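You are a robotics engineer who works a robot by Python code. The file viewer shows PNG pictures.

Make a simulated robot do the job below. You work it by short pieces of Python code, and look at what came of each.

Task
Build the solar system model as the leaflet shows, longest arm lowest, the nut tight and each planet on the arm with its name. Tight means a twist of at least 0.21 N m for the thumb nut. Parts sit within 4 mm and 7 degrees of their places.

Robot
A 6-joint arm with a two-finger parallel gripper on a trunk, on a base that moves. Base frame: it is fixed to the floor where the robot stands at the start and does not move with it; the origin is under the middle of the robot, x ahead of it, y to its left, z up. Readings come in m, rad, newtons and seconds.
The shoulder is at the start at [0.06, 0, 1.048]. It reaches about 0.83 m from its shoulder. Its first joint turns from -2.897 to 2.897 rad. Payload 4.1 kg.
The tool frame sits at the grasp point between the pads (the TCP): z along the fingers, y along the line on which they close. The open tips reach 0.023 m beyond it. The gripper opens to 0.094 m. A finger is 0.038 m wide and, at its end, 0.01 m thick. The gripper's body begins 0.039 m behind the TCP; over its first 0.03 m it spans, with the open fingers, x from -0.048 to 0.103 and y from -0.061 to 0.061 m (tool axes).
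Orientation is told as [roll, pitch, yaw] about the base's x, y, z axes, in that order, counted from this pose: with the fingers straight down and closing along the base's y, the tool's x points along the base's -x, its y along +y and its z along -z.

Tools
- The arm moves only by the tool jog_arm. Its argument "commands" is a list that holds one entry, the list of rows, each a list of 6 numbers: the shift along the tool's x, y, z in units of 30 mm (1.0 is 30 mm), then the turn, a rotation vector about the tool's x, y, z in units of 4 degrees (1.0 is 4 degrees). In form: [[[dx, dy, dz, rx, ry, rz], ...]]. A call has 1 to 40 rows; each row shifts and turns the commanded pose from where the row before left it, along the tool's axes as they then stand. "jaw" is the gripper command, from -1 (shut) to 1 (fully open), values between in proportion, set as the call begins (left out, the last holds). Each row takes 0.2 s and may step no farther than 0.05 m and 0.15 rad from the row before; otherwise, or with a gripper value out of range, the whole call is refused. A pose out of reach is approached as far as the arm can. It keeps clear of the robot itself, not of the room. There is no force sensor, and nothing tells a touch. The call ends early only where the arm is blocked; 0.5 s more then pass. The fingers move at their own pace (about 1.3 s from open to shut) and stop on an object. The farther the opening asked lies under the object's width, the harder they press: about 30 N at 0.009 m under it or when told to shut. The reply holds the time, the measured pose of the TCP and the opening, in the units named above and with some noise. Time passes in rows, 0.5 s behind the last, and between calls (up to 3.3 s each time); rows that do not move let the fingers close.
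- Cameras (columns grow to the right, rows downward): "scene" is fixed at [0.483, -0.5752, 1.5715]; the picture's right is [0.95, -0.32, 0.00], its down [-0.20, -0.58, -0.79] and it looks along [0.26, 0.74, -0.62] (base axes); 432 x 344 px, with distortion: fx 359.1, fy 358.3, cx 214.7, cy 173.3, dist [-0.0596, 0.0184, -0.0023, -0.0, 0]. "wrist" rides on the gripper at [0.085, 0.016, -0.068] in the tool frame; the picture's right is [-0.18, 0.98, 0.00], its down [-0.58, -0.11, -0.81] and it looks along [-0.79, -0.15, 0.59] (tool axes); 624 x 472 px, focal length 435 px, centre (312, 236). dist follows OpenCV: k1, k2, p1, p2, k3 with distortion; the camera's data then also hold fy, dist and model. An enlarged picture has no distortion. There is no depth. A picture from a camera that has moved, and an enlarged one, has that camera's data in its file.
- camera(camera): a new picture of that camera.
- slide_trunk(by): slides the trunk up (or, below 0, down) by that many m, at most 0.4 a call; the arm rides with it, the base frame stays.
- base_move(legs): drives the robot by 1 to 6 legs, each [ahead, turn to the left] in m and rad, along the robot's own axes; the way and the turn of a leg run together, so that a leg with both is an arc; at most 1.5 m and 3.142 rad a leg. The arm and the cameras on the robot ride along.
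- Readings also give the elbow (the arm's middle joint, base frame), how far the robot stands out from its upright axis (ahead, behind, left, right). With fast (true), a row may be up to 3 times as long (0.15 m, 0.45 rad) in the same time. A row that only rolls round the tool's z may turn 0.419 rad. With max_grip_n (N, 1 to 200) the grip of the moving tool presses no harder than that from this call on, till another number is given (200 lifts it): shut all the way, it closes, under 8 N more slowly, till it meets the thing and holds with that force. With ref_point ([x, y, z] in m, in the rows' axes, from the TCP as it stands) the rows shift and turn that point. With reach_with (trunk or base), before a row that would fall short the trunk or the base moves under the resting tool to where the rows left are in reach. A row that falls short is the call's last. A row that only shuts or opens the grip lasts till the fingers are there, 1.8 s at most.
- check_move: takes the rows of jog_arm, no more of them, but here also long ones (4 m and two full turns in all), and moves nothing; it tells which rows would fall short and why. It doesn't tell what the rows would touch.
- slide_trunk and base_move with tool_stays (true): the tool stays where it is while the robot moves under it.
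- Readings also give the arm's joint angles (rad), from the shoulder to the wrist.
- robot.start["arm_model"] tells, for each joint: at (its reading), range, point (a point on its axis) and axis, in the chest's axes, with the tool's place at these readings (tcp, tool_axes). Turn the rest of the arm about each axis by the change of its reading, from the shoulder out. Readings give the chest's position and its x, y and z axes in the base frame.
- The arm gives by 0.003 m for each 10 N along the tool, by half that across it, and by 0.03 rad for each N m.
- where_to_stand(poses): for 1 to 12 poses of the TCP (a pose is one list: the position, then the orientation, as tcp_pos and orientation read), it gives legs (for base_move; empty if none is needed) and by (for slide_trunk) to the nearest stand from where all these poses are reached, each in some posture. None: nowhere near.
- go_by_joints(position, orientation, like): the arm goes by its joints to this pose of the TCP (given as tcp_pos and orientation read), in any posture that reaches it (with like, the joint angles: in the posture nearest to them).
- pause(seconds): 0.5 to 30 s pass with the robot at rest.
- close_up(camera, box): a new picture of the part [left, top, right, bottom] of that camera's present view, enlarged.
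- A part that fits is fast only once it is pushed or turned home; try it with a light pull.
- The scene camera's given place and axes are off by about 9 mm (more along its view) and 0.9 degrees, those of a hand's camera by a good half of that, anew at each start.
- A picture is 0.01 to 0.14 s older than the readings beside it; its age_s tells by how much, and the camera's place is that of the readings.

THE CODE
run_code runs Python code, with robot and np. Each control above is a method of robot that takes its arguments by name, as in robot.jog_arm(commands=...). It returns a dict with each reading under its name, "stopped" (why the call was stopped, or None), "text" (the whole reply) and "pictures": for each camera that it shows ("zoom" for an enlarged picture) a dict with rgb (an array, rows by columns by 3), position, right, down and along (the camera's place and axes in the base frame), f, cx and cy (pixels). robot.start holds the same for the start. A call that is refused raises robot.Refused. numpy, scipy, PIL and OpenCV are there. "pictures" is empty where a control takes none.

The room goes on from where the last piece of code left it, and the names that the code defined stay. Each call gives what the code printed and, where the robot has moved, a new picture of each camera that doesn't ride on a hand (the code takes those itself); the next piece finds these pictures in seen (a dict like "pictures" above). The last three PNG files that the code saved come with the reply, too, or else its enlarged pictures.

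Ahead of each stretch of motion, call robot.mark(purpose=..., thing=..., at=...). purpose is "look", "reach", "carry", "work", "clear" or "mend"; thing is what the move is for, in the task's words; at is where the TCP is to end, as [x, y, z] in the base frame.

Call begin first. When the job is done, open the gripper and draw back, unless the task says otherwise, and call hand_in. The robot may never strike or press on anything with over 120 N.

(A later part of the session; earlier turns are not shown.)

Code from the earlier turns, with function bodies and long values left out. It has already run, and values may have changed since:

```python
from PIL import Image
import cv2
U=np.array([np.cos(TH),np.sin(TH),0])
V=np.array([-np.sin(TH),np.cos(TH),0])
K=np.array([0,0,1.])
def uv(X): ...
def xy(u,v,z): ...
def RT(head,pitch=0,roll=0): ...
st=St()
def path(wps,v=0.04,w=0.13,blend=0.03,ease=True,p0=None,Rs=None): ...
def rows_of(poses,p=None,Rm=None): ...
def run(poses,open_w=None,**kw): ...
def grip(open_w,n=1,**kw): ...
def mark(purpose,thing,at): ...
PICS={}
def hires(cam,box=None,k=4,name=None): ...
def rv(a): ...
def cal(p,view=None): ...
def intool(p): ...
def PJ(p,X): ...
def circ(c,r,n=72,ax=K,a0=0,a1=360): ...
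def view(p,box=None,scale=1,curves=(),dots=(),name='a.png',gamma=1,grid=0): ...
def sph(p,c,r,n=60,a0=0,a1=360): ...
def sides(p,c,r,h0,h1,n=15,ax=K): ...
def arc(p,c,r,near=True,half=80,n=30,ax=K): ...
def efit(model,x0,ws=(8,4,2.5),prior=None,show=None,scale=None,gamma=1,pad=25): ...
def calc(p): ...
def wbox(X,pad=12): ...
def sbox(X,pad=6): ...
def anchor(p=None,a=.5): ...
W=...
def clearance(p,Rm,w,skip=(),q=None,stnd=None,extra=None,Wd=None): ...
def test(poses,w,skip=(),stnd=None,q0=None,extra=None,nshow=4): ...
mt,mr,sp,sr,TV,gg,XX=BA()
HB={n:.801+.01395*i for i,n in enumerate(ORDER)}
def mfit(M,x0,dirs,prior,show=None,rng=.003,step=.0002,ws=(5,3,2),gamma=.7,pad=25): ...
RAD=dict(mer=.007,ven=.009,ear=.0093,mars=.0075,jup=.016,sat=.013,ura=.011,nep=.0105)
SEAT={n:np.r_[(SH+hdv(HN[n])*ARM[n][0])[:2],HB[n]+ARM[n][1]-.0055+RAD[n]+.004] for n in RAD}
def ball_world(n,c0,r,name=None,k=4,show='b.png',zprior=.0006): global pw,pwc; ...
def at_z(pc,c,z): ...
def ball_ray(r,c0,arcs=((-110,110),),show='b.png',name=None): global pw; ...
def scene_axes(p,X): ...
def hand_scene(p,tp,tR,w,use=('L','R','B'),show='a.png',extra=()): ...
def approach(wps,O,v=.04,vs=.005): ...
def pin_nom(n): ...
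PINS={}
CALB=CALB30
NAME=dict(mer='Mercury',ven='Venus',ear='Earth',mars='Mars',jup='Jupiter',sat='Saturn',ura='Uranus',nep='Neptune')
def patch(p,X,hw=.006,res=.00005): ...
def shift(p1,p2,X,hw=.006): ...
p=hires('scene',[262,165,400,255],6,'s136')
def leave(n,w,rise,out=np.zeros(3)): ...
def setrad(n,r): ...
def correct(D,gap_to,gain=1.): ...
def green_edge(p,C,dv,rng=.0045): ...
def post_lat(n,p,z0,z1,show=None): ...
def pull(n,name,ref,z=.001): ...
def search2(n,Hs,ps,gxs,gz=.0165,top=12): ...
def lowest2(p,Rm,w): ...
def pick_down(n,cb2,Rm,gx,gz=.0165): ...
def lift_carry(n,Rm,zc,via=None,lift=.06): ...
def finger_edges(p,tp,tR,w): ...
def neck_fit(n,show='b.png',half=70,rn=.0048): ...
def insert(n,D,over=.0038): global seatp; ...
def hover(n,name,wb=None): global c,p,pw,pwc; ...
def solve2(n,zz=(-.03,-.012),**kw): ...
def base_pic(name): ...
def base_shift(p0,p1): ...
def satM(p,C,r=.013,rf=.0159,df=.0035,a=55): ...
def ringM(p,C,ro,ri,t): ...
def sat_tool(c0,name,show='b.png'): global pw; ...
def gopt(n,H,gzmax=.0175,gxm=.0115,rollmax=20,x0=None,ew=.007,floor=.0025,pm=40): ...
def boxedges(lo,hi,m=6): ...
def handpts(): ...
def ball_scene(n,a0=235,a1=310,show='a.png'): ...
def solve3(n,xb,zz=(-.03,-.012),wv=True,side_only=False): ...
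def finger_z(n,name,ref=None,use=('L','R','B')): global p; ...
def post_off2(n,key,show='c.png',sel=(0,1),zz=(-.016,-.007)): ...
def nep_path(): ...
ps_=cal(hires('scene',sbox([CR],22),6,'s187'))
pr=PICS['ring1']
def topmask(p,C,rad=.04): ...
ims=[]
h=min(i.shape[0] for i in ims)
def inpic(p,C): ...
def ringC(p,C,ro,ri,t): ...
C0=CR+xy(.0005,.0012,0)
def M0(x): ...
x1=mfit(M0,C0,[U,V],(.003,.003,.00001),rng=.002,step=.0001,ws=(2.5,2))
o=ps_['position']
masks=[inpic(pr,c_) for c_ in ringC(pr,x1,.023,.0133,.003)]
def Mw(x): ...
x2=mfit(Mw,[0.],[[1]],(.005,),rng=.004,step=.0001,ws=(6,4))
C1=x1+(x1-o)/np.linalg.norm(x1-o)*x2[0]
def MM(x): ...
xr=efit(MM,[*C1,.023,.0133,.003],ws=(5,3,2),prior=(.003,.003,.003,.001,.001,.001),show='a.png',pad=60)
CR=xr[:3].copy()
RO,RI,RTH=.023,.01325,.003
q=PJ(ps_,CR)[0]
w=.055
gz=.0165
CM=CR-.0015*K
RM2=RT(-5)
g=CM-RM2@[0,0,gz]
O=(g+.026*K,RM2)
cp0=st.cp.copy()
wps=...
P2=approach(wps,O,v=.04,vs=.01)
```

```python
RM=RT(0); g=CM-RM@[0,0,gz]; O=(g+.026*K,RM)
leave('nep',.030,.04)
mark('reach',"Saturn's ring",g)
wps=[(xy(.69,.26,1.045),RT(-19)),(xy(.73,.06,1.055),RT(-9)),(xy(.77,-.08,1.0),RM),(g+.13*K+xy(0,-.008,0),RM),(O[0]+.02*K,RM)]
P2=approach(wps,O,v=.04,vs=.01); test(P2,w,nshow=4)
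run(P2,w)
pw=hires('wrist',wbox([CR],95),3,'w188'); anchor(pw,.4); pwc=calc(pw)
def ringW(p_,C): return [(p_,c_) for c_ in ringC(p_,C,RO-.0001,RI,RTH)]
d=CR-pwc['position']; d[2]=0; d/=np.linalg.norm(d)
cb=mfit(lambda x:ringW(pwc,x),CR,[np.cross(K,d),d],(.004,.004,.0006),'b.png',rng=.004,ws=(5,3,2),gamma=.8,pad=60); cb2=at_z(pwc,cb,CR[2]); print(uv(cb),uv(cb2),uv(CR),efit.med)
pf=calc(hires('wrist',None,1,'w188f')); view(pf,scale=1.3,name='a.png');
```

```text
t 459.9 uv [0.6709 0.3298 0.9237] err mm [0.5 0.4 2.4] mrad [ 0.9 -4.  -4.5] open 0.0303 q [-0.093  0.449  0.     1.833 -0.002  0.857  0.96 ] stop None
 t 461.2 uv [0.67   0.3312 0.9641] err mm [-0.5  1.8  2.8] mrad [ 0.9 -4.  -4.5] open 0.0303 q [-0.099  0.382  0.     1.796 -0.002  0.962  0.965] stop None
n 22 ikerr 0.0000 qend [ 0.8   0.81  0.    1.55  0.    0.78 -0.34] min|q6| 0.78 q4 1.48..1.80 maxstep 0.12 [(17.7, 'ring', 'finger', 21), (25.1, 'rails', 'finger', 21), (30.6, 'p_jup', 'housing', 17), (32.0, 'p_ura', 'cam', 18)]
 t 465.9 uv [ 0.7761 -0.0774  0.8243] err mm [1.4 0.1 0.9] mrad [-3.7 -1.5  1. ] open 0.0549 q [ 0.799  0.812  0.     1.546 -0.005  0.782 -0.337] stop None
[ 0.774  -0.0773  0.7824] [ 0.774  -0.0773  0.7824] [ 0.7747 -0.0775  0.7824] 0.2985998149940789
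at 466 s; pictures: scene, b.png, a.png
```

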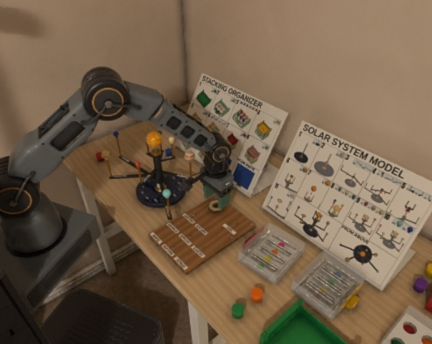

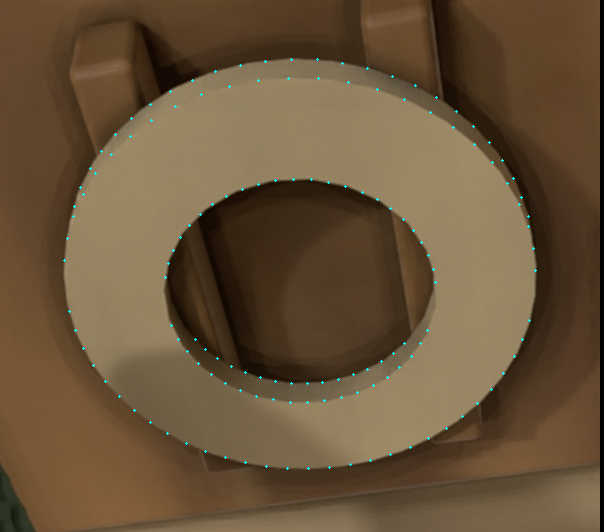

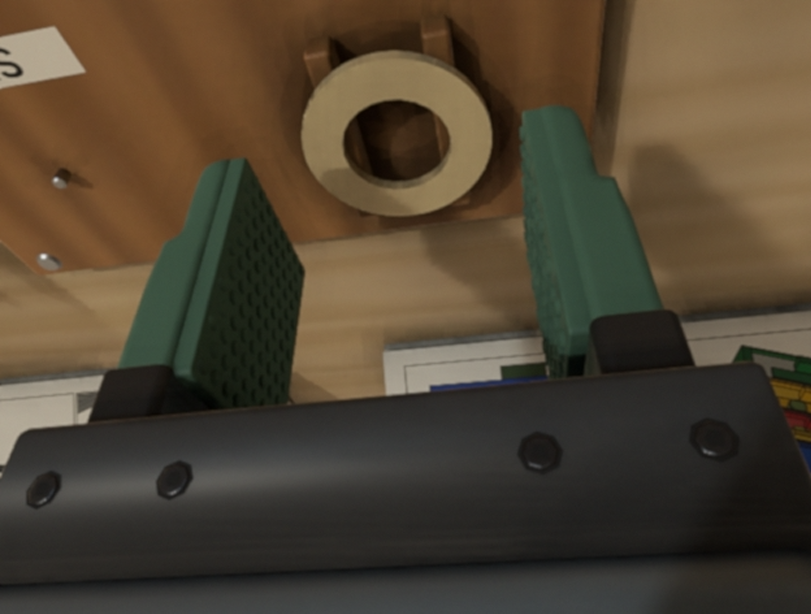

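```python
gz=.0175; CM=cb2-.0015*K
g=pick_down('ring',CM,RM,0,gz)
grip(0)
def ring_tool(c0,name,show='b.png'):
    "top-face centre and tilt of the ring in the tool frame"
    global pw
    pi0=intool(dict(f=434.8,cx=312,cy=236)); q=PJ(pi0,c0)[0]; rr=434.8*.024/np.linalg.norm(c0-mt)+12
    pw=hires('wrist',[q[0]-rr,q[1]-rr,q[0]+rr,q[1]+rr],3,name); pi_=intool(pw)
    def M(x):
        ax=rv([x[3],x[4],0])@(-K); C=x[:3]
        return [(pi_,c_) for c_ in (arc(pi_,C,RO-.0001,False,45,20,ax),arc(pi_,C,RO-.0001,True,55,22,ax),arc(pi_,C-RTH*ax,RO-.0001,True,55,22,ax),arc(pi_,C,RI,True,85,24,ax),arc(pi_,C,RI,False,80,22,ax),arc(pi_,C-RTH*ax,RI,False,55,16,ax))]
    return mfit(M,[*c0,0,0],[[1,0,0,0,0],[0,1,0,0,0]],(.002,.002,.002,.05,.05),show,rng=.002,step=.0001,ws=(5,3,2),gamma=.8,pad=60)
c0=st.cR.T@(cb2-st.cp); xt=ring_tool(c0,'w189'); print(c0*1e3,xt[:3]*1e3,np.degrees(xt[3:]),efit.med)
```

```text
t 467.3 uv [ 0.774  -0.0791  0.7991] err mm [ 0.  -1.6  0.7] mrad [-3.7 -1.5  1. ] open 0.0549 q [ 0.801  0.862  0.     1.541 -0.005  0.737 -0.34 ] stop None
 t 468.6 uv [ 0.7741 -0.0792  0.7988] err mm [ 0.1 -1.6  0.4] mrad [ 1.5 -3.7  4. ] open 0.0448 q [ 0.803  0.862  0.     1.541  0.002  0.735 -0.347] stop None
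[ 0.   0.3 16. ] [-0.0511  0.3617 16.4575] [0.2035 0.1675] 0.27187663428307435
at 469 s; pictures: scene, b.png
```

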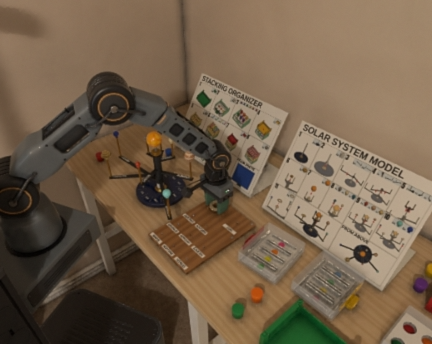

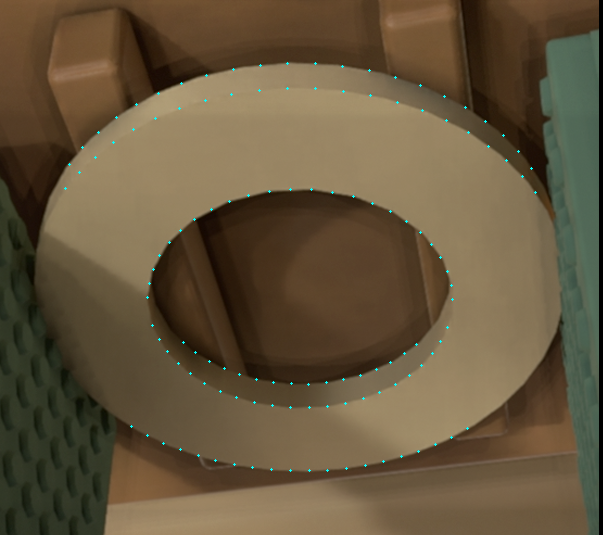

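```python
hold=xt[:3].copy(); W['ring']=np.array([[9,9,9,.009]]); p0=st.cp.copy(); RP=RT(-20); n='sat'
O=(SEAT['sat']+.020*K-RP@hold,RP)
a=[(p0+z*K,RM) for z in (.004,.013,.03)]
wps=[(p0+.13*K+xy(-.003,-.006,0),RM),(xy(.74,-.075,.995),RT(-3)),(xy(.65,-.0,1.015),RT(-10)),(xy(.585,.13,1.01),RT(-18)),(O[0]+xy(0,-.004,.032),RP),(O[0]+.016*K,RP)]
P=a+path(wps,.04,.135,.025,ease=False,p0=a[-1][0],Rs=RM)+[(O[0]+z*K,RP) for z in (.008,.0035,.001,0)]
ex=np.c_[circ(hold+[0,0,.0015],.021,16),np.full(16,.0025)]
test(P[:-5],.045,extra=ex,skip=('rails',),nshow=6); test(P[-5:],.045,extra=ex,nshow=3); print(np.round([uv(a_) for a_,_ in P],3))
```

```text
n 16 ikerr 0.0000 qend [ 0.15 -0.1   0.    2.3   0.    0.95  0.65] min|q6| 0.74 q4 1.54..2.30 maxstep 0.15 [(27.7, 'p_jup', 'drum', 0), (32.1, 'p_ura', 'cam', 2), (36.8, 'jup', 'housing', 0), (37.1, 'p_sat', 'finger', 15), (39.4, 'ura', 'cam', 0), (40.1, 'p_sun', 'finger', 12)]
n 5 ikerr 0.0000 qend [ 0.07 -0.01  0.    2.33  0.    0.82  0.74] min|q6| 0.82 q4 2.31..2.33 maxstep 0.03 [(12.5, 'p_sat', 'held', 4), (32.0, 'sat', 'finger', 4), (83.8, 'p_mars', 'finger', 4)]
[[ 0.774 -0.078  0.802]
 [ 0.774 -0.078  0.811]
 [ 0.774 -0.078  0.828]
 [ 0.773 -0.08   0.867]
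 [ 0.772 -0.082  0.905]
 [ 0.764 -0.082  0.941]
 [ 0.749 -0.077  0.975]
 [ 0.727 -0.064  0.997]
 [ 0.698 -0.04   1.004]
 [ 0.669 -0.016  1.011]
 [ 0.645  0.012  1.014]
 [ 0.627  0.045  1.013]
 [ 0.61   0.08   1.012]
 [ 0.593  0.114  1.01 ]
 [ 0.582  0.149  1.005]
 [ 0.575  0.185  0.996]
 [ 0.571  0.211  0.976]
 [ 0.571  0.211  0.968]
 [ 0.571  0.211  0.963]
 [ 0.571  0.211  0.961]
 [ 0.571  0.211  0.96 ]]
at 469 s; pictures: none, as the robot has not moved
```

```python
mark('carry',"Saturn's ring",SEAT['sat']+.001*K-RP@hold)
run(P); RM=RP
xt=ring_tool(hold,'w190','c.png'); print(xt[:3]*1e3,np.degrees(xt[3:]),efit.med)
def ring_pics(name):
    global pw,pwc,p
    c=st.cp+st.cR@hold
    pw=hires('wrist',wbox([SEAT['sat'],SEAT['sat']-.03*K,c],70),3,name); pwc=calc(pw)
    p=cal(hires('scene',sbox([c+.04*K,c-.06*K],22),6,'s'+name[1:]))
    view(pwc,scale=min(1.5,900/pw['rgb'].shape[0]),gamma=.7,name='b.png',curves=[sph(pwc,SEAT['sat'],.013,24),circ(SEAT['sat']-.0035*K,.0159,24)])
    q=PJ(p,c)[0]; view(p,[q[0]-90,q[1]-70,q[0]+90,q[1]+120],4.5,gamma=.7,name='a.png',curves=[circ(c,RO,24),circ(SEAT['sat']-.0035*K,.0159,24)])
ring_pics('w191')
```

```text
t 473.1 uv [0.5719 0.2104 0.9603] err mm [ 0.7 -0.2  0.8] mrad [7.  0.3 1.1] open 0.0448 q [ 0.07  -0.016  0.     2.33   0.005  0.826  0.735] stop None
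[-0.1272  0.3567 16.4557] [0.311  0.2409] 0.27056966946409955
at 473 s; pictures: scene, c.png, b.png, a.png
```

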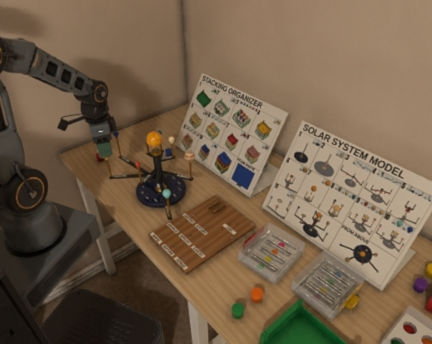

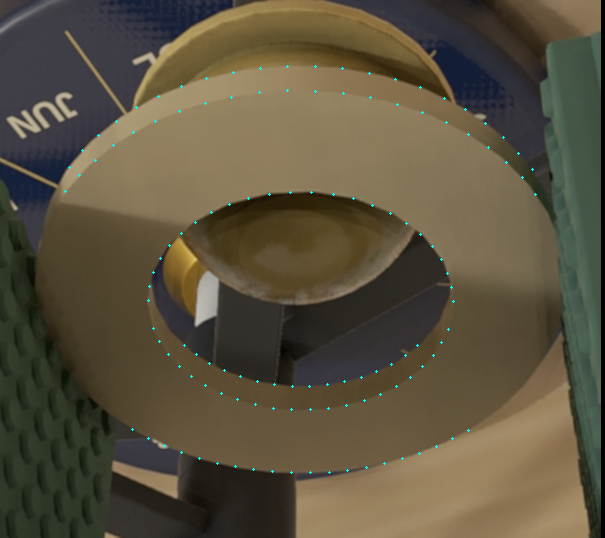

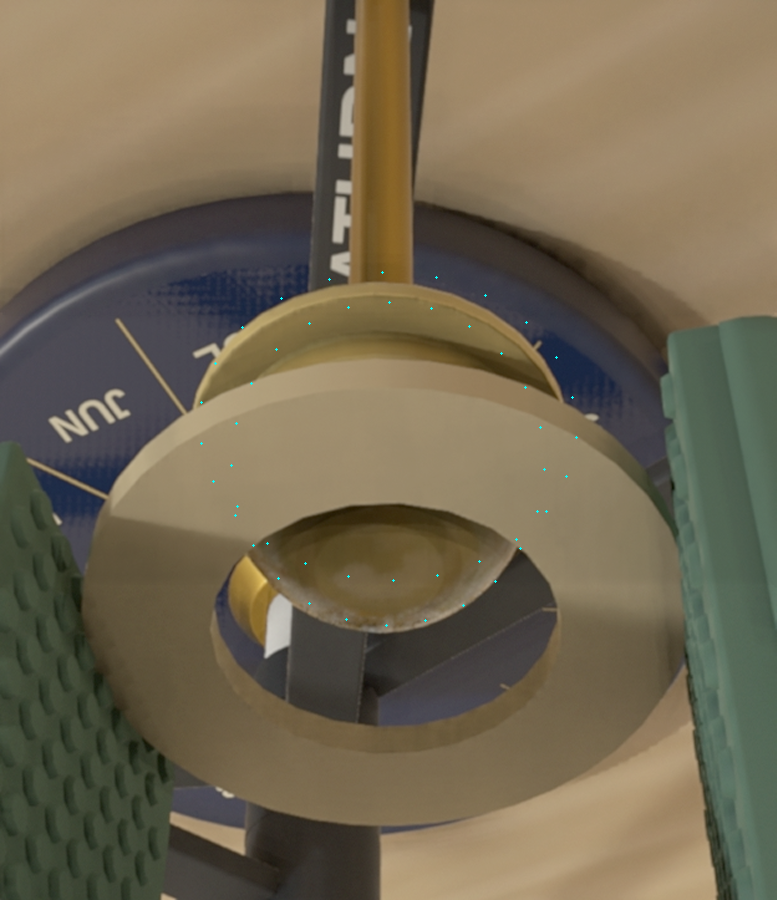

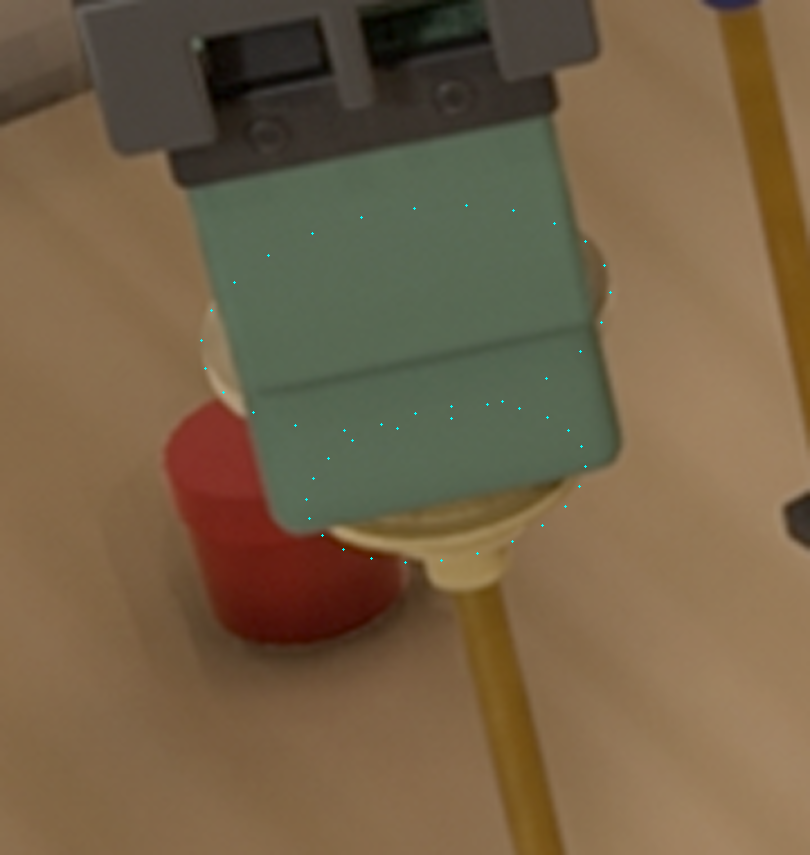

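```python
def ring_off(fl=55,ba=38):
    c=st.cp+st.cR@hold; S=SEAT['sat']; lw,uw=scene_axes(pwc,S); ls,us=scene_axes(p,S)
    def M(x):
        X=S+x[0]*lw+x[1]*uw
        m=[(pwc,sph(pwc,X,.013,24,-ba,ba))]
        if fl: m+=[(pwc,arc(pwc,X-.0035*K,.0159,True,fl,30))]
        return m+[(pwc,s_) for s_ in sides(pwc,X,.00295,-.042,-.03,8)]
    xw=mfit(M,[0,0],[[1,0],[0,1]],(.004,.004),'b.png',rng=.002,step=.0001,ws=(4,3,2),pad=50)
    e=hand_scene(p,st.cp,st.cR,st.r['opening'])
    a=post_lat('sat',p,-.03,-.014)
    A=np.array([lw,uw,ls,us]); y=np.array([-xw[0],-xw[1],(e['L']+e['R'])/2-a,e['B']-CALB['B']-PINS['sat'][1]]); w_=np.array([1,1,1,.5])
    d=np.linalg.lstsq(A*w_[:,None],y*w_,rcond=None)[0]; D=c-S+d
    print('post %.2f'%(a*1e3),'y',np.round(y*1e3,2),'res',np.round((A@d-y)*1e3,2),'-> off uv',uv(D)[:2]*1e3,'top face above centre',D[2]*1e3); return D
hold=xt[:3].copy(); D=ring_off()
```

```text
L -0.30 12 0.01 | R 0.25 12 0.05 | B 0.61 14 0.04 | 
post 0.40 y [-0.74 -0.67 -0.42  0.92] res [-0.07  0.13 -0.11 -0.39] -> off uv [-0.0996  1.0375] top face above centre 20.02173352648936
at 473 s; pictures: b.png, a.png
```

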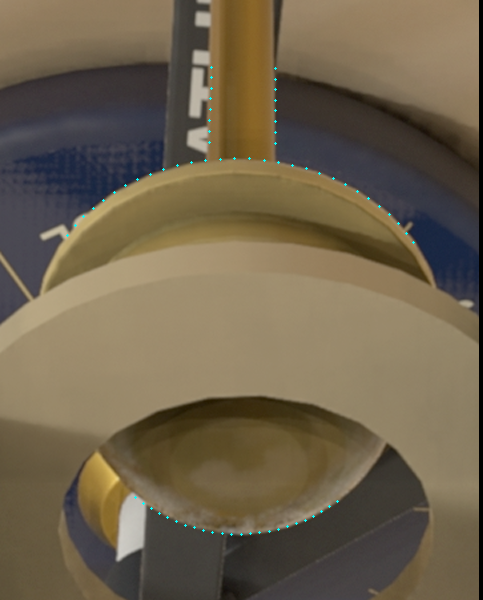

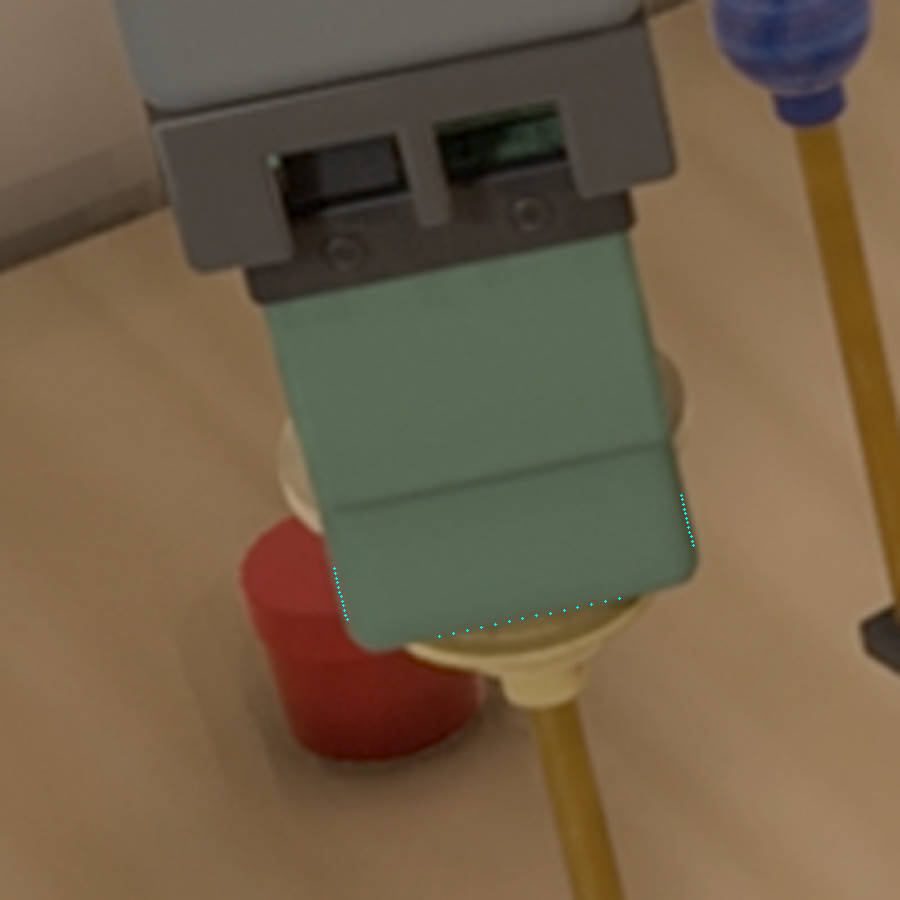

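```python
c0=st.cp.copy(); L=xy(-.2e-3,-.55e-3,0)
run([(c0+L*g_-z*K,st.cR) for z,g_ in((.002,.7),(.005,1),(.0078,1),(.0094,1),(.01,1))])
ring_pics('w192')
Image.open('b.png').save('c.png')
D=ring_off(fl=0,ba=55)
```

```text
t 474.3 uv [0.5704 0.2099 0.95  ] err mm [-0.6 -0.2  0.5] mrad [7.  0.3 1.1] open 0.0448 q [0.072 0.007 0.    2.342 0.005 0.791 0.731] stop None
L 0.14 12 0.03 | R 0.79 12 0.04 | B 0.19 14 0.05 | 
post 0.49 y [-0.35 -0.37 -0.02  0.49] res [-0.07  0.12 -0.1  -0.37] -> off uv [-0.0869 -0.1141] top face above centre 9.850278941396107
at 474 s; pictures: scene, c.png, b.png, a.png
```

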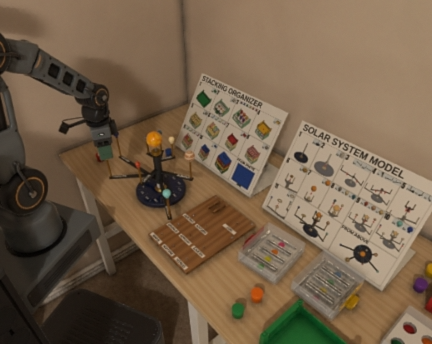

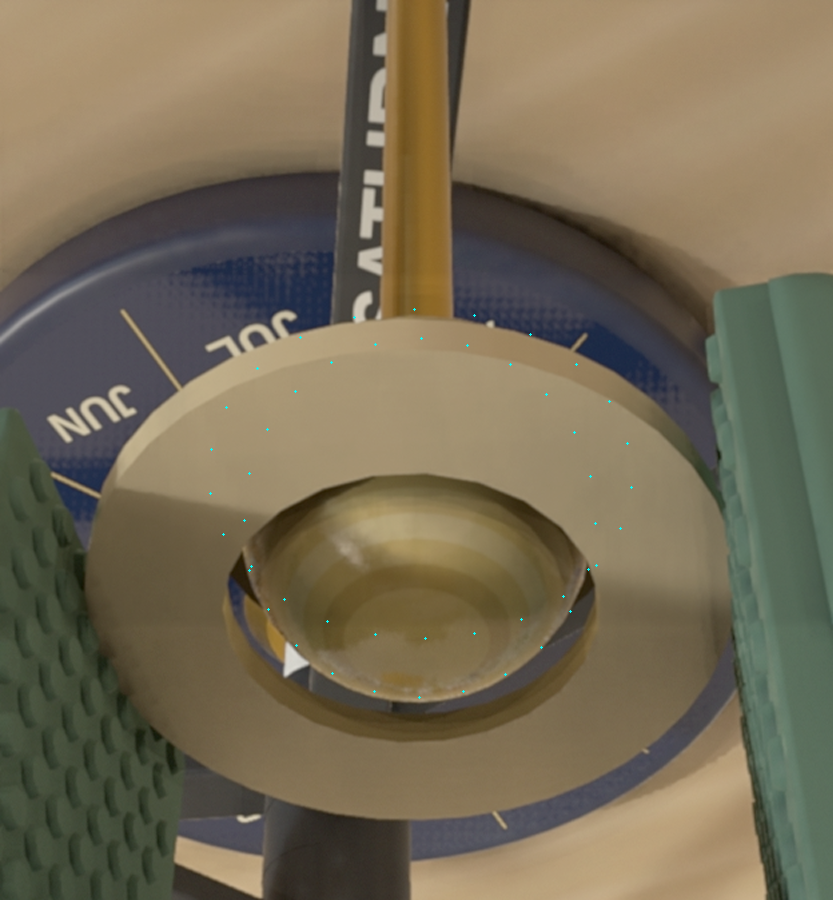

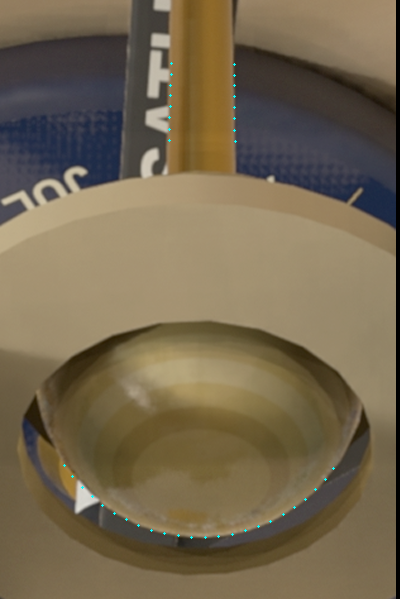

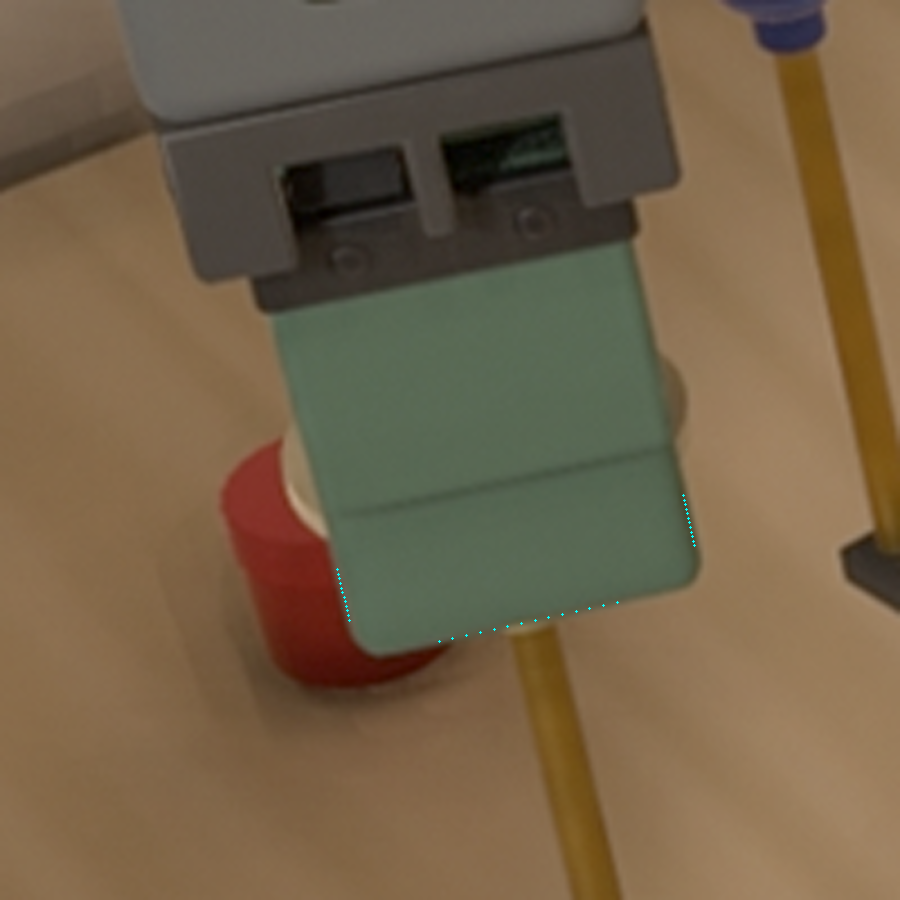

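```python
c0=st.cp.copy(); seatp=c0-(D[2]-.0012)*K; tot=D[2]-.0012+.0033
b0=base_pic('b192')
mark('work',"Saturn's ring",seatp)
run([(c0-z*K,st.cR) for z in np.linspace(0,tot,10)[1:]])
e=finger_z('sat','s193','s192')
xt=ring_tool(hold,'w193','c.png'); print(xt[:3]*1e3,np.degrees(xt[3:]),efit.med)
pi_=intool(PICS['w193']); pi_['up']=-K
xs=mfit(lambda x:[(pi_,sph(pi_,hold+[0,x[0],x[1]],.013,30,-70,70))],[0,.0012],[[1,0],[0,1]],(.002,.003),'b.png',rng=.003,step=.0001,ws=(4,3,2),pad=120); print('ball centre under the top face',xs*1e3)
b1=base_pic('b193'); print(base_shift(b0,b1))
```

```text
t 476.4 uv [0.5706 0.2111 0.9411] err mm [-0.5  1.   3.5] mrad [7.  0.3 1.1] open 0.0448 q [0.072 0.03  0.    2.353 0.007 0.757 0.731] stop None
L -0.97 12 0.05 | R -0.32 12 0.05 | B 0.14 14 0.04 | 
cmd z -3.30 B 0.14 arm [-0.24 -1.04  1.  ]
[-0.0498  0.4132 16.3566] [ 0.1363 -0.2496] 0.34454444529727835
ball centre under the top face [0.0577 1.5649]
[array([-0., -0.]), array([0., 0.]), array([-0.02, -0.01]), array([0.01, 0.02])]
at 476 s; pictures: scene, c.png, b.png
```

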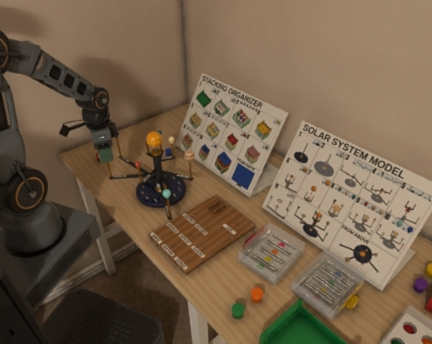

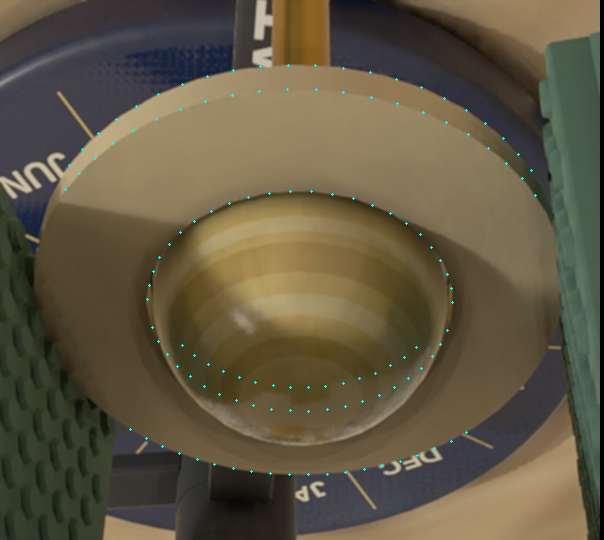

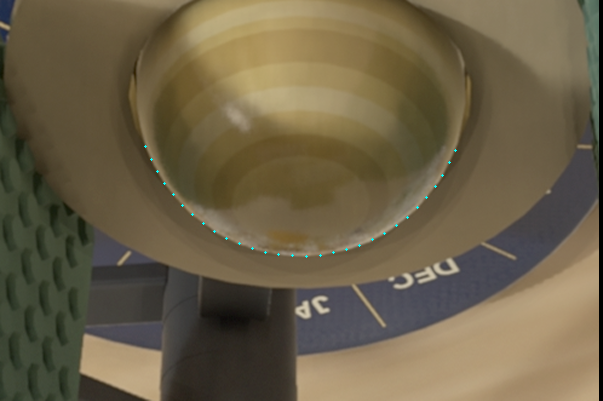

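```python
e=pull('sat','s194','s192',.0021)
xt=ring_tool(hold,'w194','c.png'); print(xt[:3]*1e3,np.degrees(xt[3:]),efit.med)
pi_=intool(PICS['w194']); pi_['up']=-K
xs=mfit(lambda x:[(pi_,sph(pi_,hold+[0,x[0],x[1]],.013,30,-70,70))],[0,.0016],[[1,0],[0,1]],(.002,.003),'b.png',rng=.003,step=.0001,ws=(4,3,2),pad=120); print('ball centre under the top face',xs*1e3)
for k in('s193','s194'): print(k,'static',np.round(shift(cal(PICS['s192']),cal(PICS[k]),np.r_[SEAT['nep'][:2],HB['nep']+.005],.008),2))
```

```text
t 477.2 uv [0.5715 0.2104 0.9429] err mm [ 0.4  0.3 -0.1] mrad [5.9 3.3 1.1] open 0.0448 q [0.073 0.024 0.    2.349 0.009 0.766 0.728] stop None
L -0.37 12 0.05 | R 0.35 12 0.04 | B 0.97 14 0.03 | 
cmd z 2.10 B 0.97 arm [-0.2 -0.2  1. ]
[-0.0564  0.373  16.387 ] [ 0.3222 -0.2515] 0.30390017016157006
ball centre under the top face [-0.0008  1.5522]
s193 static [-0.24 -0.12  0.99]
s194 static [-0.3 -0.1  1. ]
at 477 s; pictures: scene, c.png, b.png
```

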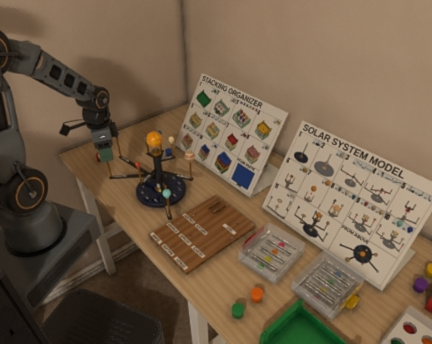

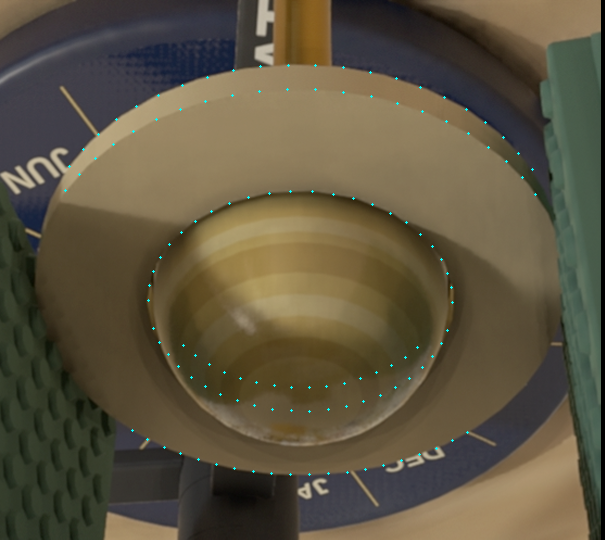

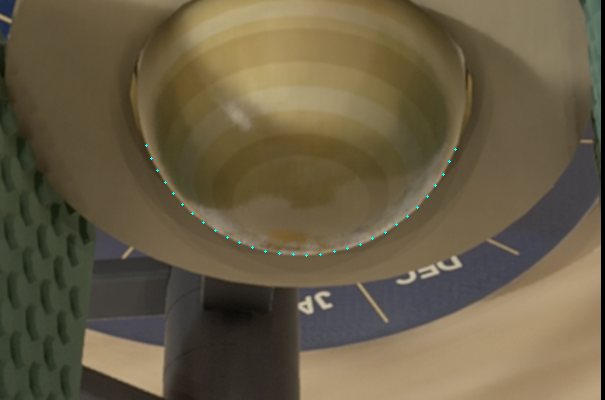

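```python
run([(seatp+z*K,st.cR) for z in (.0024,.0027)])
e=finger_z('sat','s195','s192')
xt=ring_tool(hold,'w195',None); print(xt[:3]*1e3,np.degrees(xt[3:]),efit.med)
pi_=intool(PICS['w195']); pi_['up']=-K
xs=mfit(lambda x:[(pi_,sph(pi_,hold+[0,x[0],x[1]],.013,30,-70,70))],[0,.0016],[[1,0],[0,1]],(.002,.003),'b.png',rng=.003,step=.0001,ws=(4,3,2),pad=120); print('ball centre under the top face',xs*1e3)
print('static',np.round(shift(cal(PICS['s192']),cal(PICS['s195']),np.r_[SEAT['nep'][:2],HB['nep']+.005],.008),2))
```

```text
t 477.7 uv [0.5716 0.2104 0.943 ] err mm [ 0.5  0.3 -0.6] mrad [5.9 3.3 1.1] open 0.0448 q [0.073 0.024 0.    2.349 0.009 0.766 0.728] stop None
L -0.33 12 0.05 | R 0.41 12 0.03 | B 1.00 14 0.04 | 
cmd z 2.70 B 1.00 arm [-0.2  -0.16  1.  ]
[-0.0432  0.3797 16.371 ] [ 0.2988 -0.2074] 0.3284733414215285
ball centre under the top face [-0.0012  1.5552]
static [-0.31 -0.07  0.99]
at 478 s; pictures: scene, b.png
```

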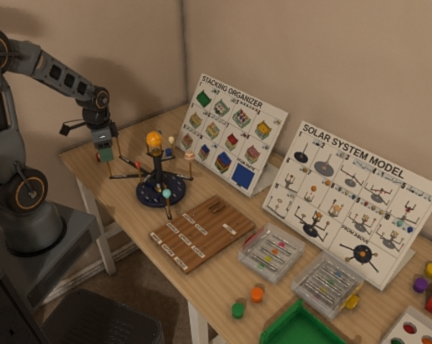

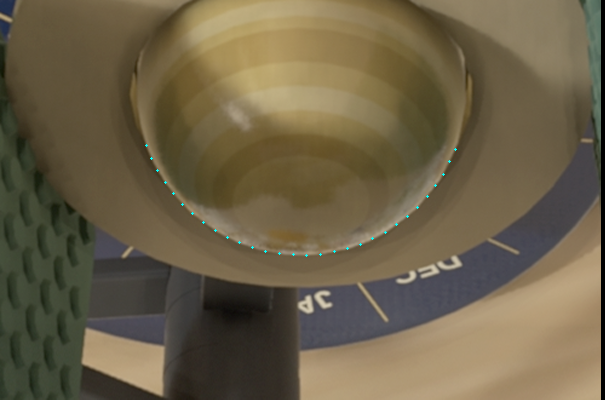

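```python
run([(seatp+z*K,st.cR) for z in (.0031,.0034)])
e=finger_z('sat','s196','s192')
xt=ring_tool(hold,'w196',None); print(xt[:3]*1e3,np.degrees(xt[3:]),efit.med)
pi_=intool(PICS['w196']); pi_['up']=-K
xs=mfit(lambda x:[(pi_,sph(pi_,hold+[0,x[0],x[1]],.013,30,-70,70))],[0,.0016],[[1,0],[0,1]],(.002,.003),'b.png',rng=.003,step=.0001,ws=(4,3,2),pad=120); print('ball centre under the top face',xs*1e3)
print('static',np.round(shift(cal(PICS['s192']),cal(PICS['s196']),np.r_[SEAT['nep'][:2],HB['nep']+.005],.008),2))
```

```text
t 478.2 uv [0.5726 0.209  0.9428] err mm [ 1.6 -1.1 -1.5] mrad [5.9 3.3 1.1] open 0.0448 q [0.075 0.023 0.    2.349 0.009 0.77  0.726] stop None
L 0.01 12 0.04 | R 0.75 12 0.03 | B 1.55 14 0.05 | 
cmd z 3.40 B 1.55 arm [-0.2   0.46  1.  ]
[-0.0235  0.3921 16.3424] [ 0.245  -0.0002] 0.27220589563008546
ball centre under the top face [-0.0038  1.5572]
static [-0.33 -0.12  1.  ]
at 478 s; pictures: scene, b.png
```

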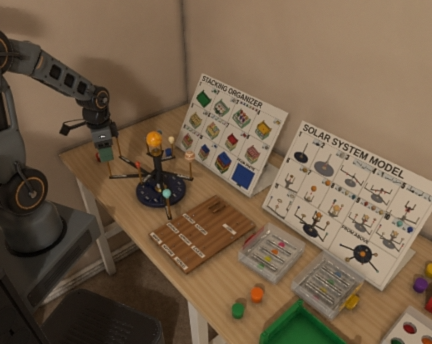

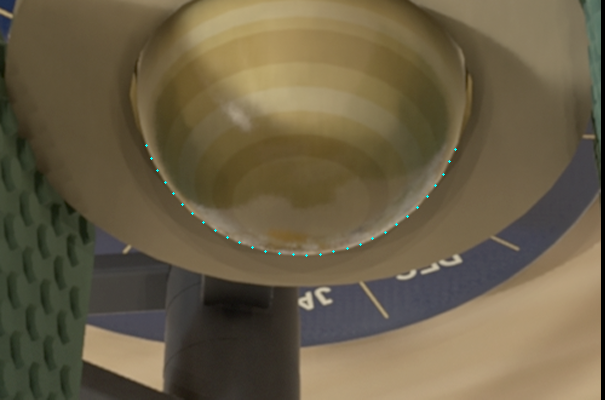

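```python
W['ring']=np.c_[circ(SEAT['sat'],.0205,24),np.full(24,.003)]
n2='ven'; RM2=RT(-32); gx,gz=.008,.0165; w=.027
g=SEAT[n2]+xy(-.002,-.0005,0)*0-RM2@[gx,0,gz]; O=(g+.027*K,RM2)
cp0=st.cp.copy(); st.cp=cp0+.04*K
wps=[(xy(.63,.17,1.05),RT(-24)),(xy(.745,.103,1.052),RM2),(O[0]+.018*K,RM2)]
P2=approach(wps,O,v=.036,vs=.009); st.cp=cp0
P1=[(cp0+.04*f*K,st.cR) for f in (.1,.32,.65,1)]
test(P1,.056,skip=('p_sat','sat','ring'),nshow=2); test(P2,.04,nshow=5); test(P2[-5:]+[(g,RM2)],w,skip=('p_ven','ven'),nshow=3)
print(np.round([uv(a) for a,_ in P2],3))
```

```text
n 4 ikerr 0.0000 qend [ 0.07 -0.06  0.    2.29  0.    0.91  0.74] min|q6| 0.79 q4 2.29..2.34 maxstep 0.05 [(78.4, 'p_mars', 'finger', 0), (81.5, 'p_mer', 'box', 0)]
n 13 ikerr 0.0000 qend [0.46 0.38 0.   1.67 0.   1.08 0.56] min|q6| 0.95 q4 1.64..2.26 maxstep 0.10 [(17.7, 'p_sun', 'finger', 12), (19.6, 'p_ven', 'finger', 12), (34.1, 'ven', 'finger', 12), (37.9, 'p_ear', 'finger', 12), (38.6, 'p_sat', 'finger', 0)]
n 6 ikerr 0.0000 qend [0.46 0.42 0.   1.71 0.   1.01 0.56] min|q6| 1.01 q4 1.64..1.71 maxstep 0.07 [(14.5, 'p_sun', 'finger', 5), (31.6, 'p_ear', 'finger', 5), (35.1, 'nut', 'finger', 5)]
[[0.581 0.203 0.995]
 [0.6   0.19  1.017]
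 [0.62  0.177 1.037]
 [0.643 0.163 1.049]
 [0.67  0.147 1.051]
 [0.697 0.131 1.051]
 [0.725 0.115 1.051]
 [0.745 0.103 1.041]
 [0.752 0.098 1.024]
 [0.754 0.097 1.017]
 [0.754 0.097 1.008]
 [0.754 0.097 1.002]
 [0.754 0.097 0.999]]
at 478 s; pictures: none, as the robot has not moved
```

```python
NAME['ring']="Saturn's ring"
up=st.cp+.04*K; mark('clear',"Saturn's ring",up); grip(.056); run(P1)
n='ven'; RM=RM2; mark('mend','Venus',g)
run(P2,w)
cb=ball_world(n,SEAT[n],RAD[n],name='w197',k=4); cb2=at_z(pwc,cb,SEAT[n][2]+.0009); print(uv(cb),uv(cb2),uv(SEAT[n]),efit.med)
pv=cal(hires('scene',sbox([SEAT['sat']+.02*K,SEAT['sat']-.04*K],24),6,'s197')); q=PJ(pv,SEAT['sat'])[0]; view(pv,[q[0]-80,q[1]-60,q[0]+80,q[1]+100],4.5,gamma=.7,name='a.png');
```

```text
t 479.0 uv [0.5712 0.2104 0.9447] err mm [0.1 0.4 0.4] mrad [ 1.3 -7.   2.1] open 0.0558 q [ 0.07   0.017  0.     2.349 -0.003  0.77   0.74 ] stop None
 t 480.3 uv [0.5714 0.2106 0.9844] err mm [0.3 0.5 0.1] mrad [ 1.3 -7.   2.1] open 0.0558 q [ 0.07  -0.07   0.     2.3   -0.002  0.904  0.74 ] stop None
 t 483.2 uv [0.7528 0.095  1.0011] err mm [-1.1 -1.9  2.3] mrad [-1.3 -1.8 -2.4] open 0.027 q [ 0.456  0.375  0.     1.681 -0.002  1.084  0.567] stop None
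[0.7475 0.0997 0.9533] [0.746  0.1011 0.9562] [0.7471 0.1012 0.9553] 0.39015286864419196
at 483 s; pictures: scene, b.png, a.png
```

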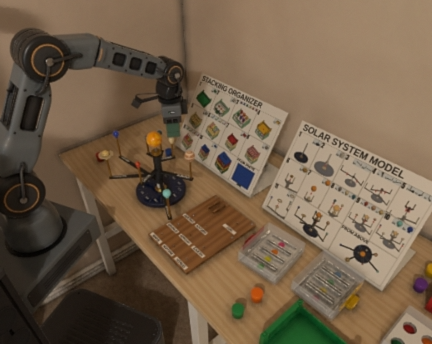

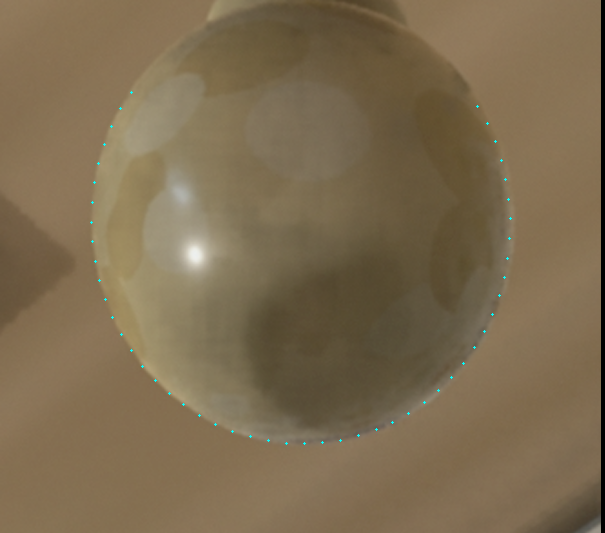

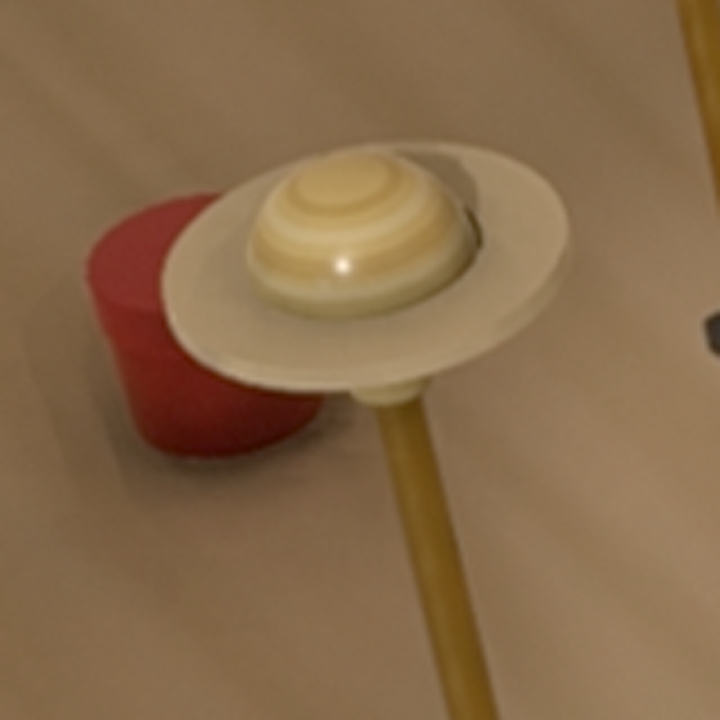

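```python
cb2=at_z(pwc,cb,.954)
g=pick_down(n,cb2,RM,gx,gz)
c0=st.cR.T@(cb2-st.cp)
h_,rr=ball_ray(RAD[n],c0,arcs=((-60,60),(120,240)),name='w198'); h2=mt+(h_-mt)*RAD[n]/rr; print(h_*1e3,rr,h2*1e3)
seatp=st.cp.copy(); hold=h2
c=seatp+st.cR@hold; p=cal(hires('scene',sbox([c+.04*K,c-.05*K],22),6,'s198')); e=hand_scene(p,seatp,st.cR,st.r['opening'])
```

```text
t 484.7 uv [0.755  0.0953 0.9718] err mm [ 1.2 -0.2  1.3] mrad [ 0.6 -2.1 -2.4] open 0.027 q [ 0.457  0.415  0.     1.716 -0.002  1.009  0.564] stop None
[ 8.1627  0.1882 16.6206] 0.009045583239777253 [ 8.5569  0.2824 16.1738]
L 0.44 12 0.04 | R 0.91 12 0.04 | B 0.54 14 0.04 |
at 485 s; pictures: scene, b.png, a.png
```

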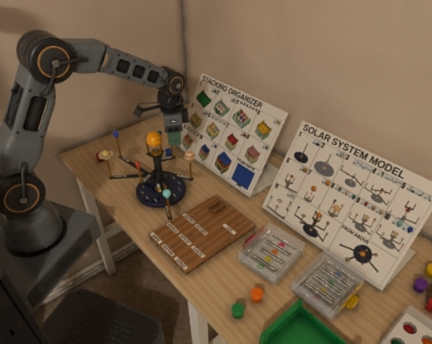

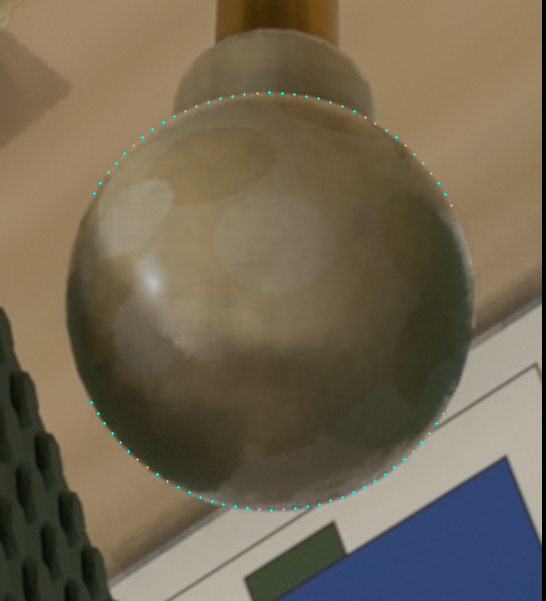

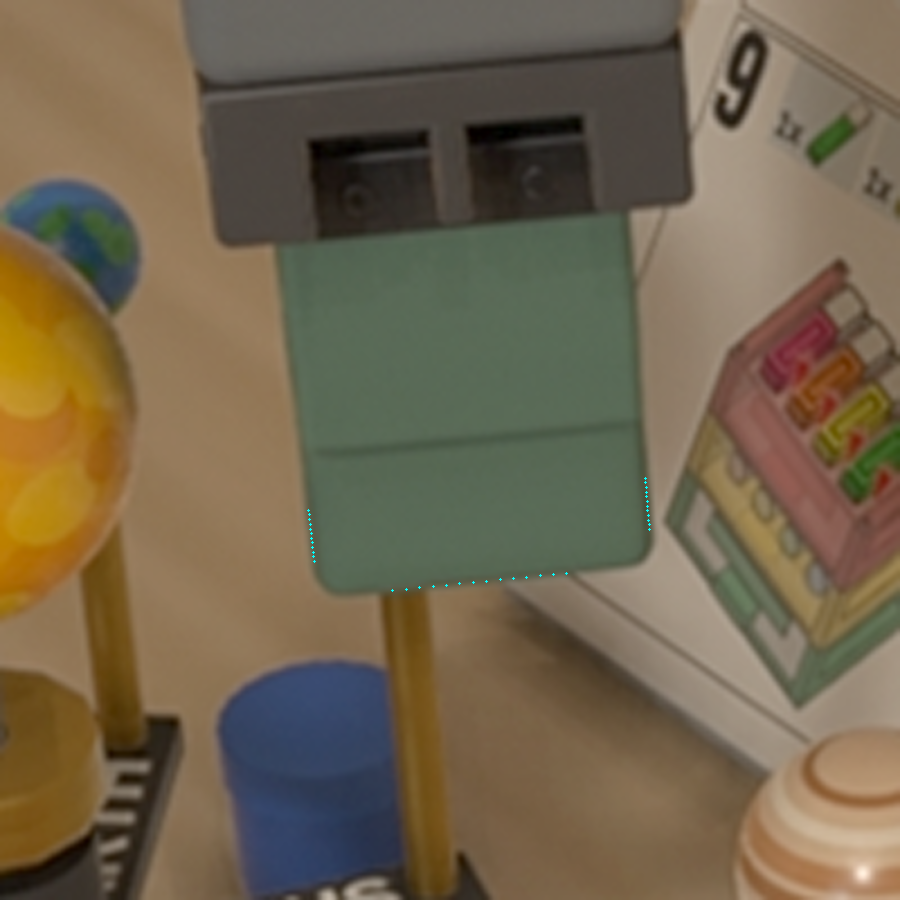

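```python
grip(0)
e0=finger_z(n,'s199','s198')
def armpic(name): return calc(hires('wrist',wbox([np.r_[SEAT[n][:2],HB[n]+.006]],30),6,name))
wa=armpic('w199a'); bx=wbox([np.r_[SEAT[n][:2],HB[n]+.006]],30)
run([(seatp+z*K,st.cR) for z in (.0007,.0013,.0018,.0021)])
e1=finger_z(n,'s200','s199')
wb=hires('wrist',bx,6,'w200a')
Image.fromarray(np.hstack([(255*(i['rgb']/255.)**.6).astype('uint8') for i in(wa,wb)])).save('a.png')
```

```text
t 485.7 uv [0.755  0.0954 0.9716] err mm [ 1.3 -0.1  1.1] mrad [ 0.6 -2.1 -2.4] open 0.0164 q [ 0.457  0.415  0.     1.716 -0.002  1.007  0.564] stop None
L 0.47 12 0.02 | R 0.93 12 0.04 | B 0.52 14 0.06 | 
cmd z 0.00 B 0.52 arm [0.   0.01 1.  ]
 t 486.6 uv [0.7548 0.0955 0.9719] err mm [ 1.1 -0.1 -0.7] mrad [ 0.6 -2.1 -2.4] open 0.0164 q [ 0.457  0.414  0.     1.717 -0.002  1.009  0.565] stop None
L 0.27 12 0.03 | R 0.76 12 0.05 | B 0.68 14 0.05 | 
cmd z 2.10 B 0.68 arm [0.03 0.14 1.  ]
at 487 s; pictures: scene, a.png
```

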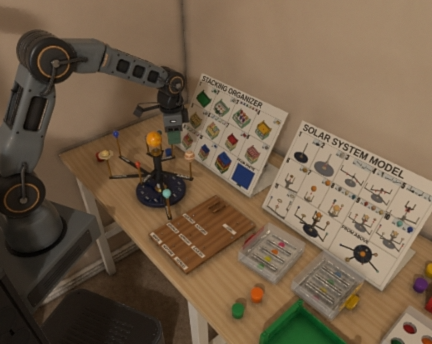

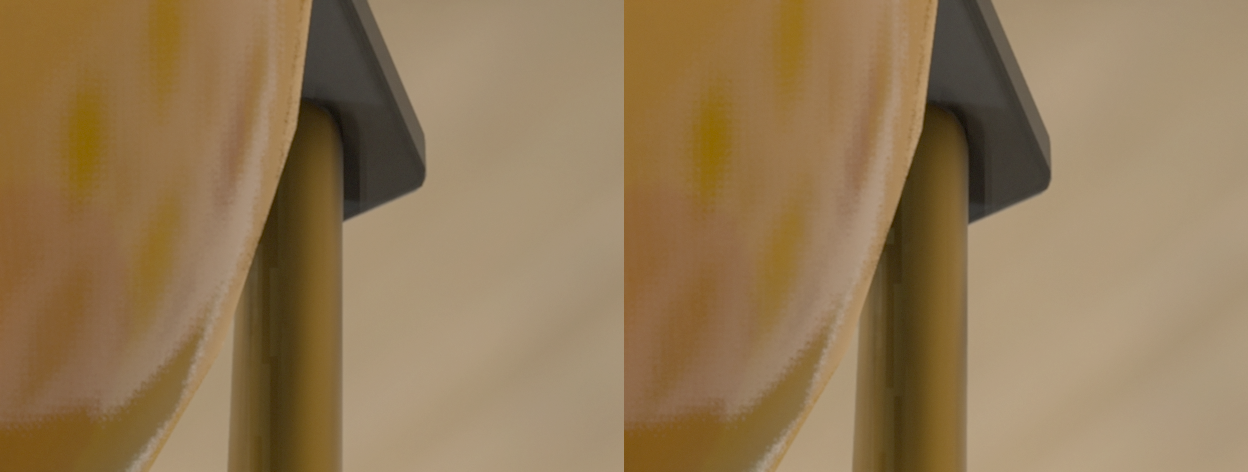

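```python
end=xy(.56,.09,1.13); c0=st.cp.copy()
mark('clear','Venus',end)
grip(.028)
print('rise on release (mm)',(st.p-c0)[2]*1e3)
e2=finger_z(n,'s201','s199')
P1=[(c0+z*K,st.cR) for z in (.004,.013,.028,.05)]
P=P1+path([(c0+.095*K,st.cR),(end,RT(-15))],.04,.135,.03,p0=P1[-1][0],Rs=st.cR)
test(P[:4],.028,skip=('p_ven','ven'),nshow=2); test(P[4:],.094,nshow=3); print(robot.check_move(commands=[rows_of(P)])['text'][:200])
```

```text
t 487.6 uv [0.7545 0.0967 0.9747] err mm [0.7 1.2 2.1] mrad [ 0.3 -4.1 -2.4] open 0.0281 q [ 0.457  0.412  0.     1.714 -0.002  1.012  0.565] stop None
rise on release (mm) 2.100000000000102
L 0.24 12 0.08 | R 0.70 12 0.09 | B 2.32 14 0.06 | 
cmd z 2.10 B 2.32 arm [0.01 0.08 1.  ]
n 4 ikerr 0.0000 qend [0.46 0.36 0.   1.64 0.   1.14 0.56] min|q6| 1.02 q4 1.64..1.70 maxstep 0.06 [(15.2, 'p_sun', 'finger', 0), (34.4, 'p_ear', 'finger', 0)]
n 8 ikerr 0.0000 qend [ 0.48 -0.33  0.    2.08  0.    1.39  0.25] min|q6| 1.20 q4 1.60..2.08 maxstep 0.12 [(49.6, 'p_sun', 'finger', 0), (66.9, 'p_ear', 'finger', 0), (69.4, 'p_ven', 'finger', 0)]
every row is in reach
at 488 s; pictures: scene, 1675_zoom.png, 1676_zoom.png
```

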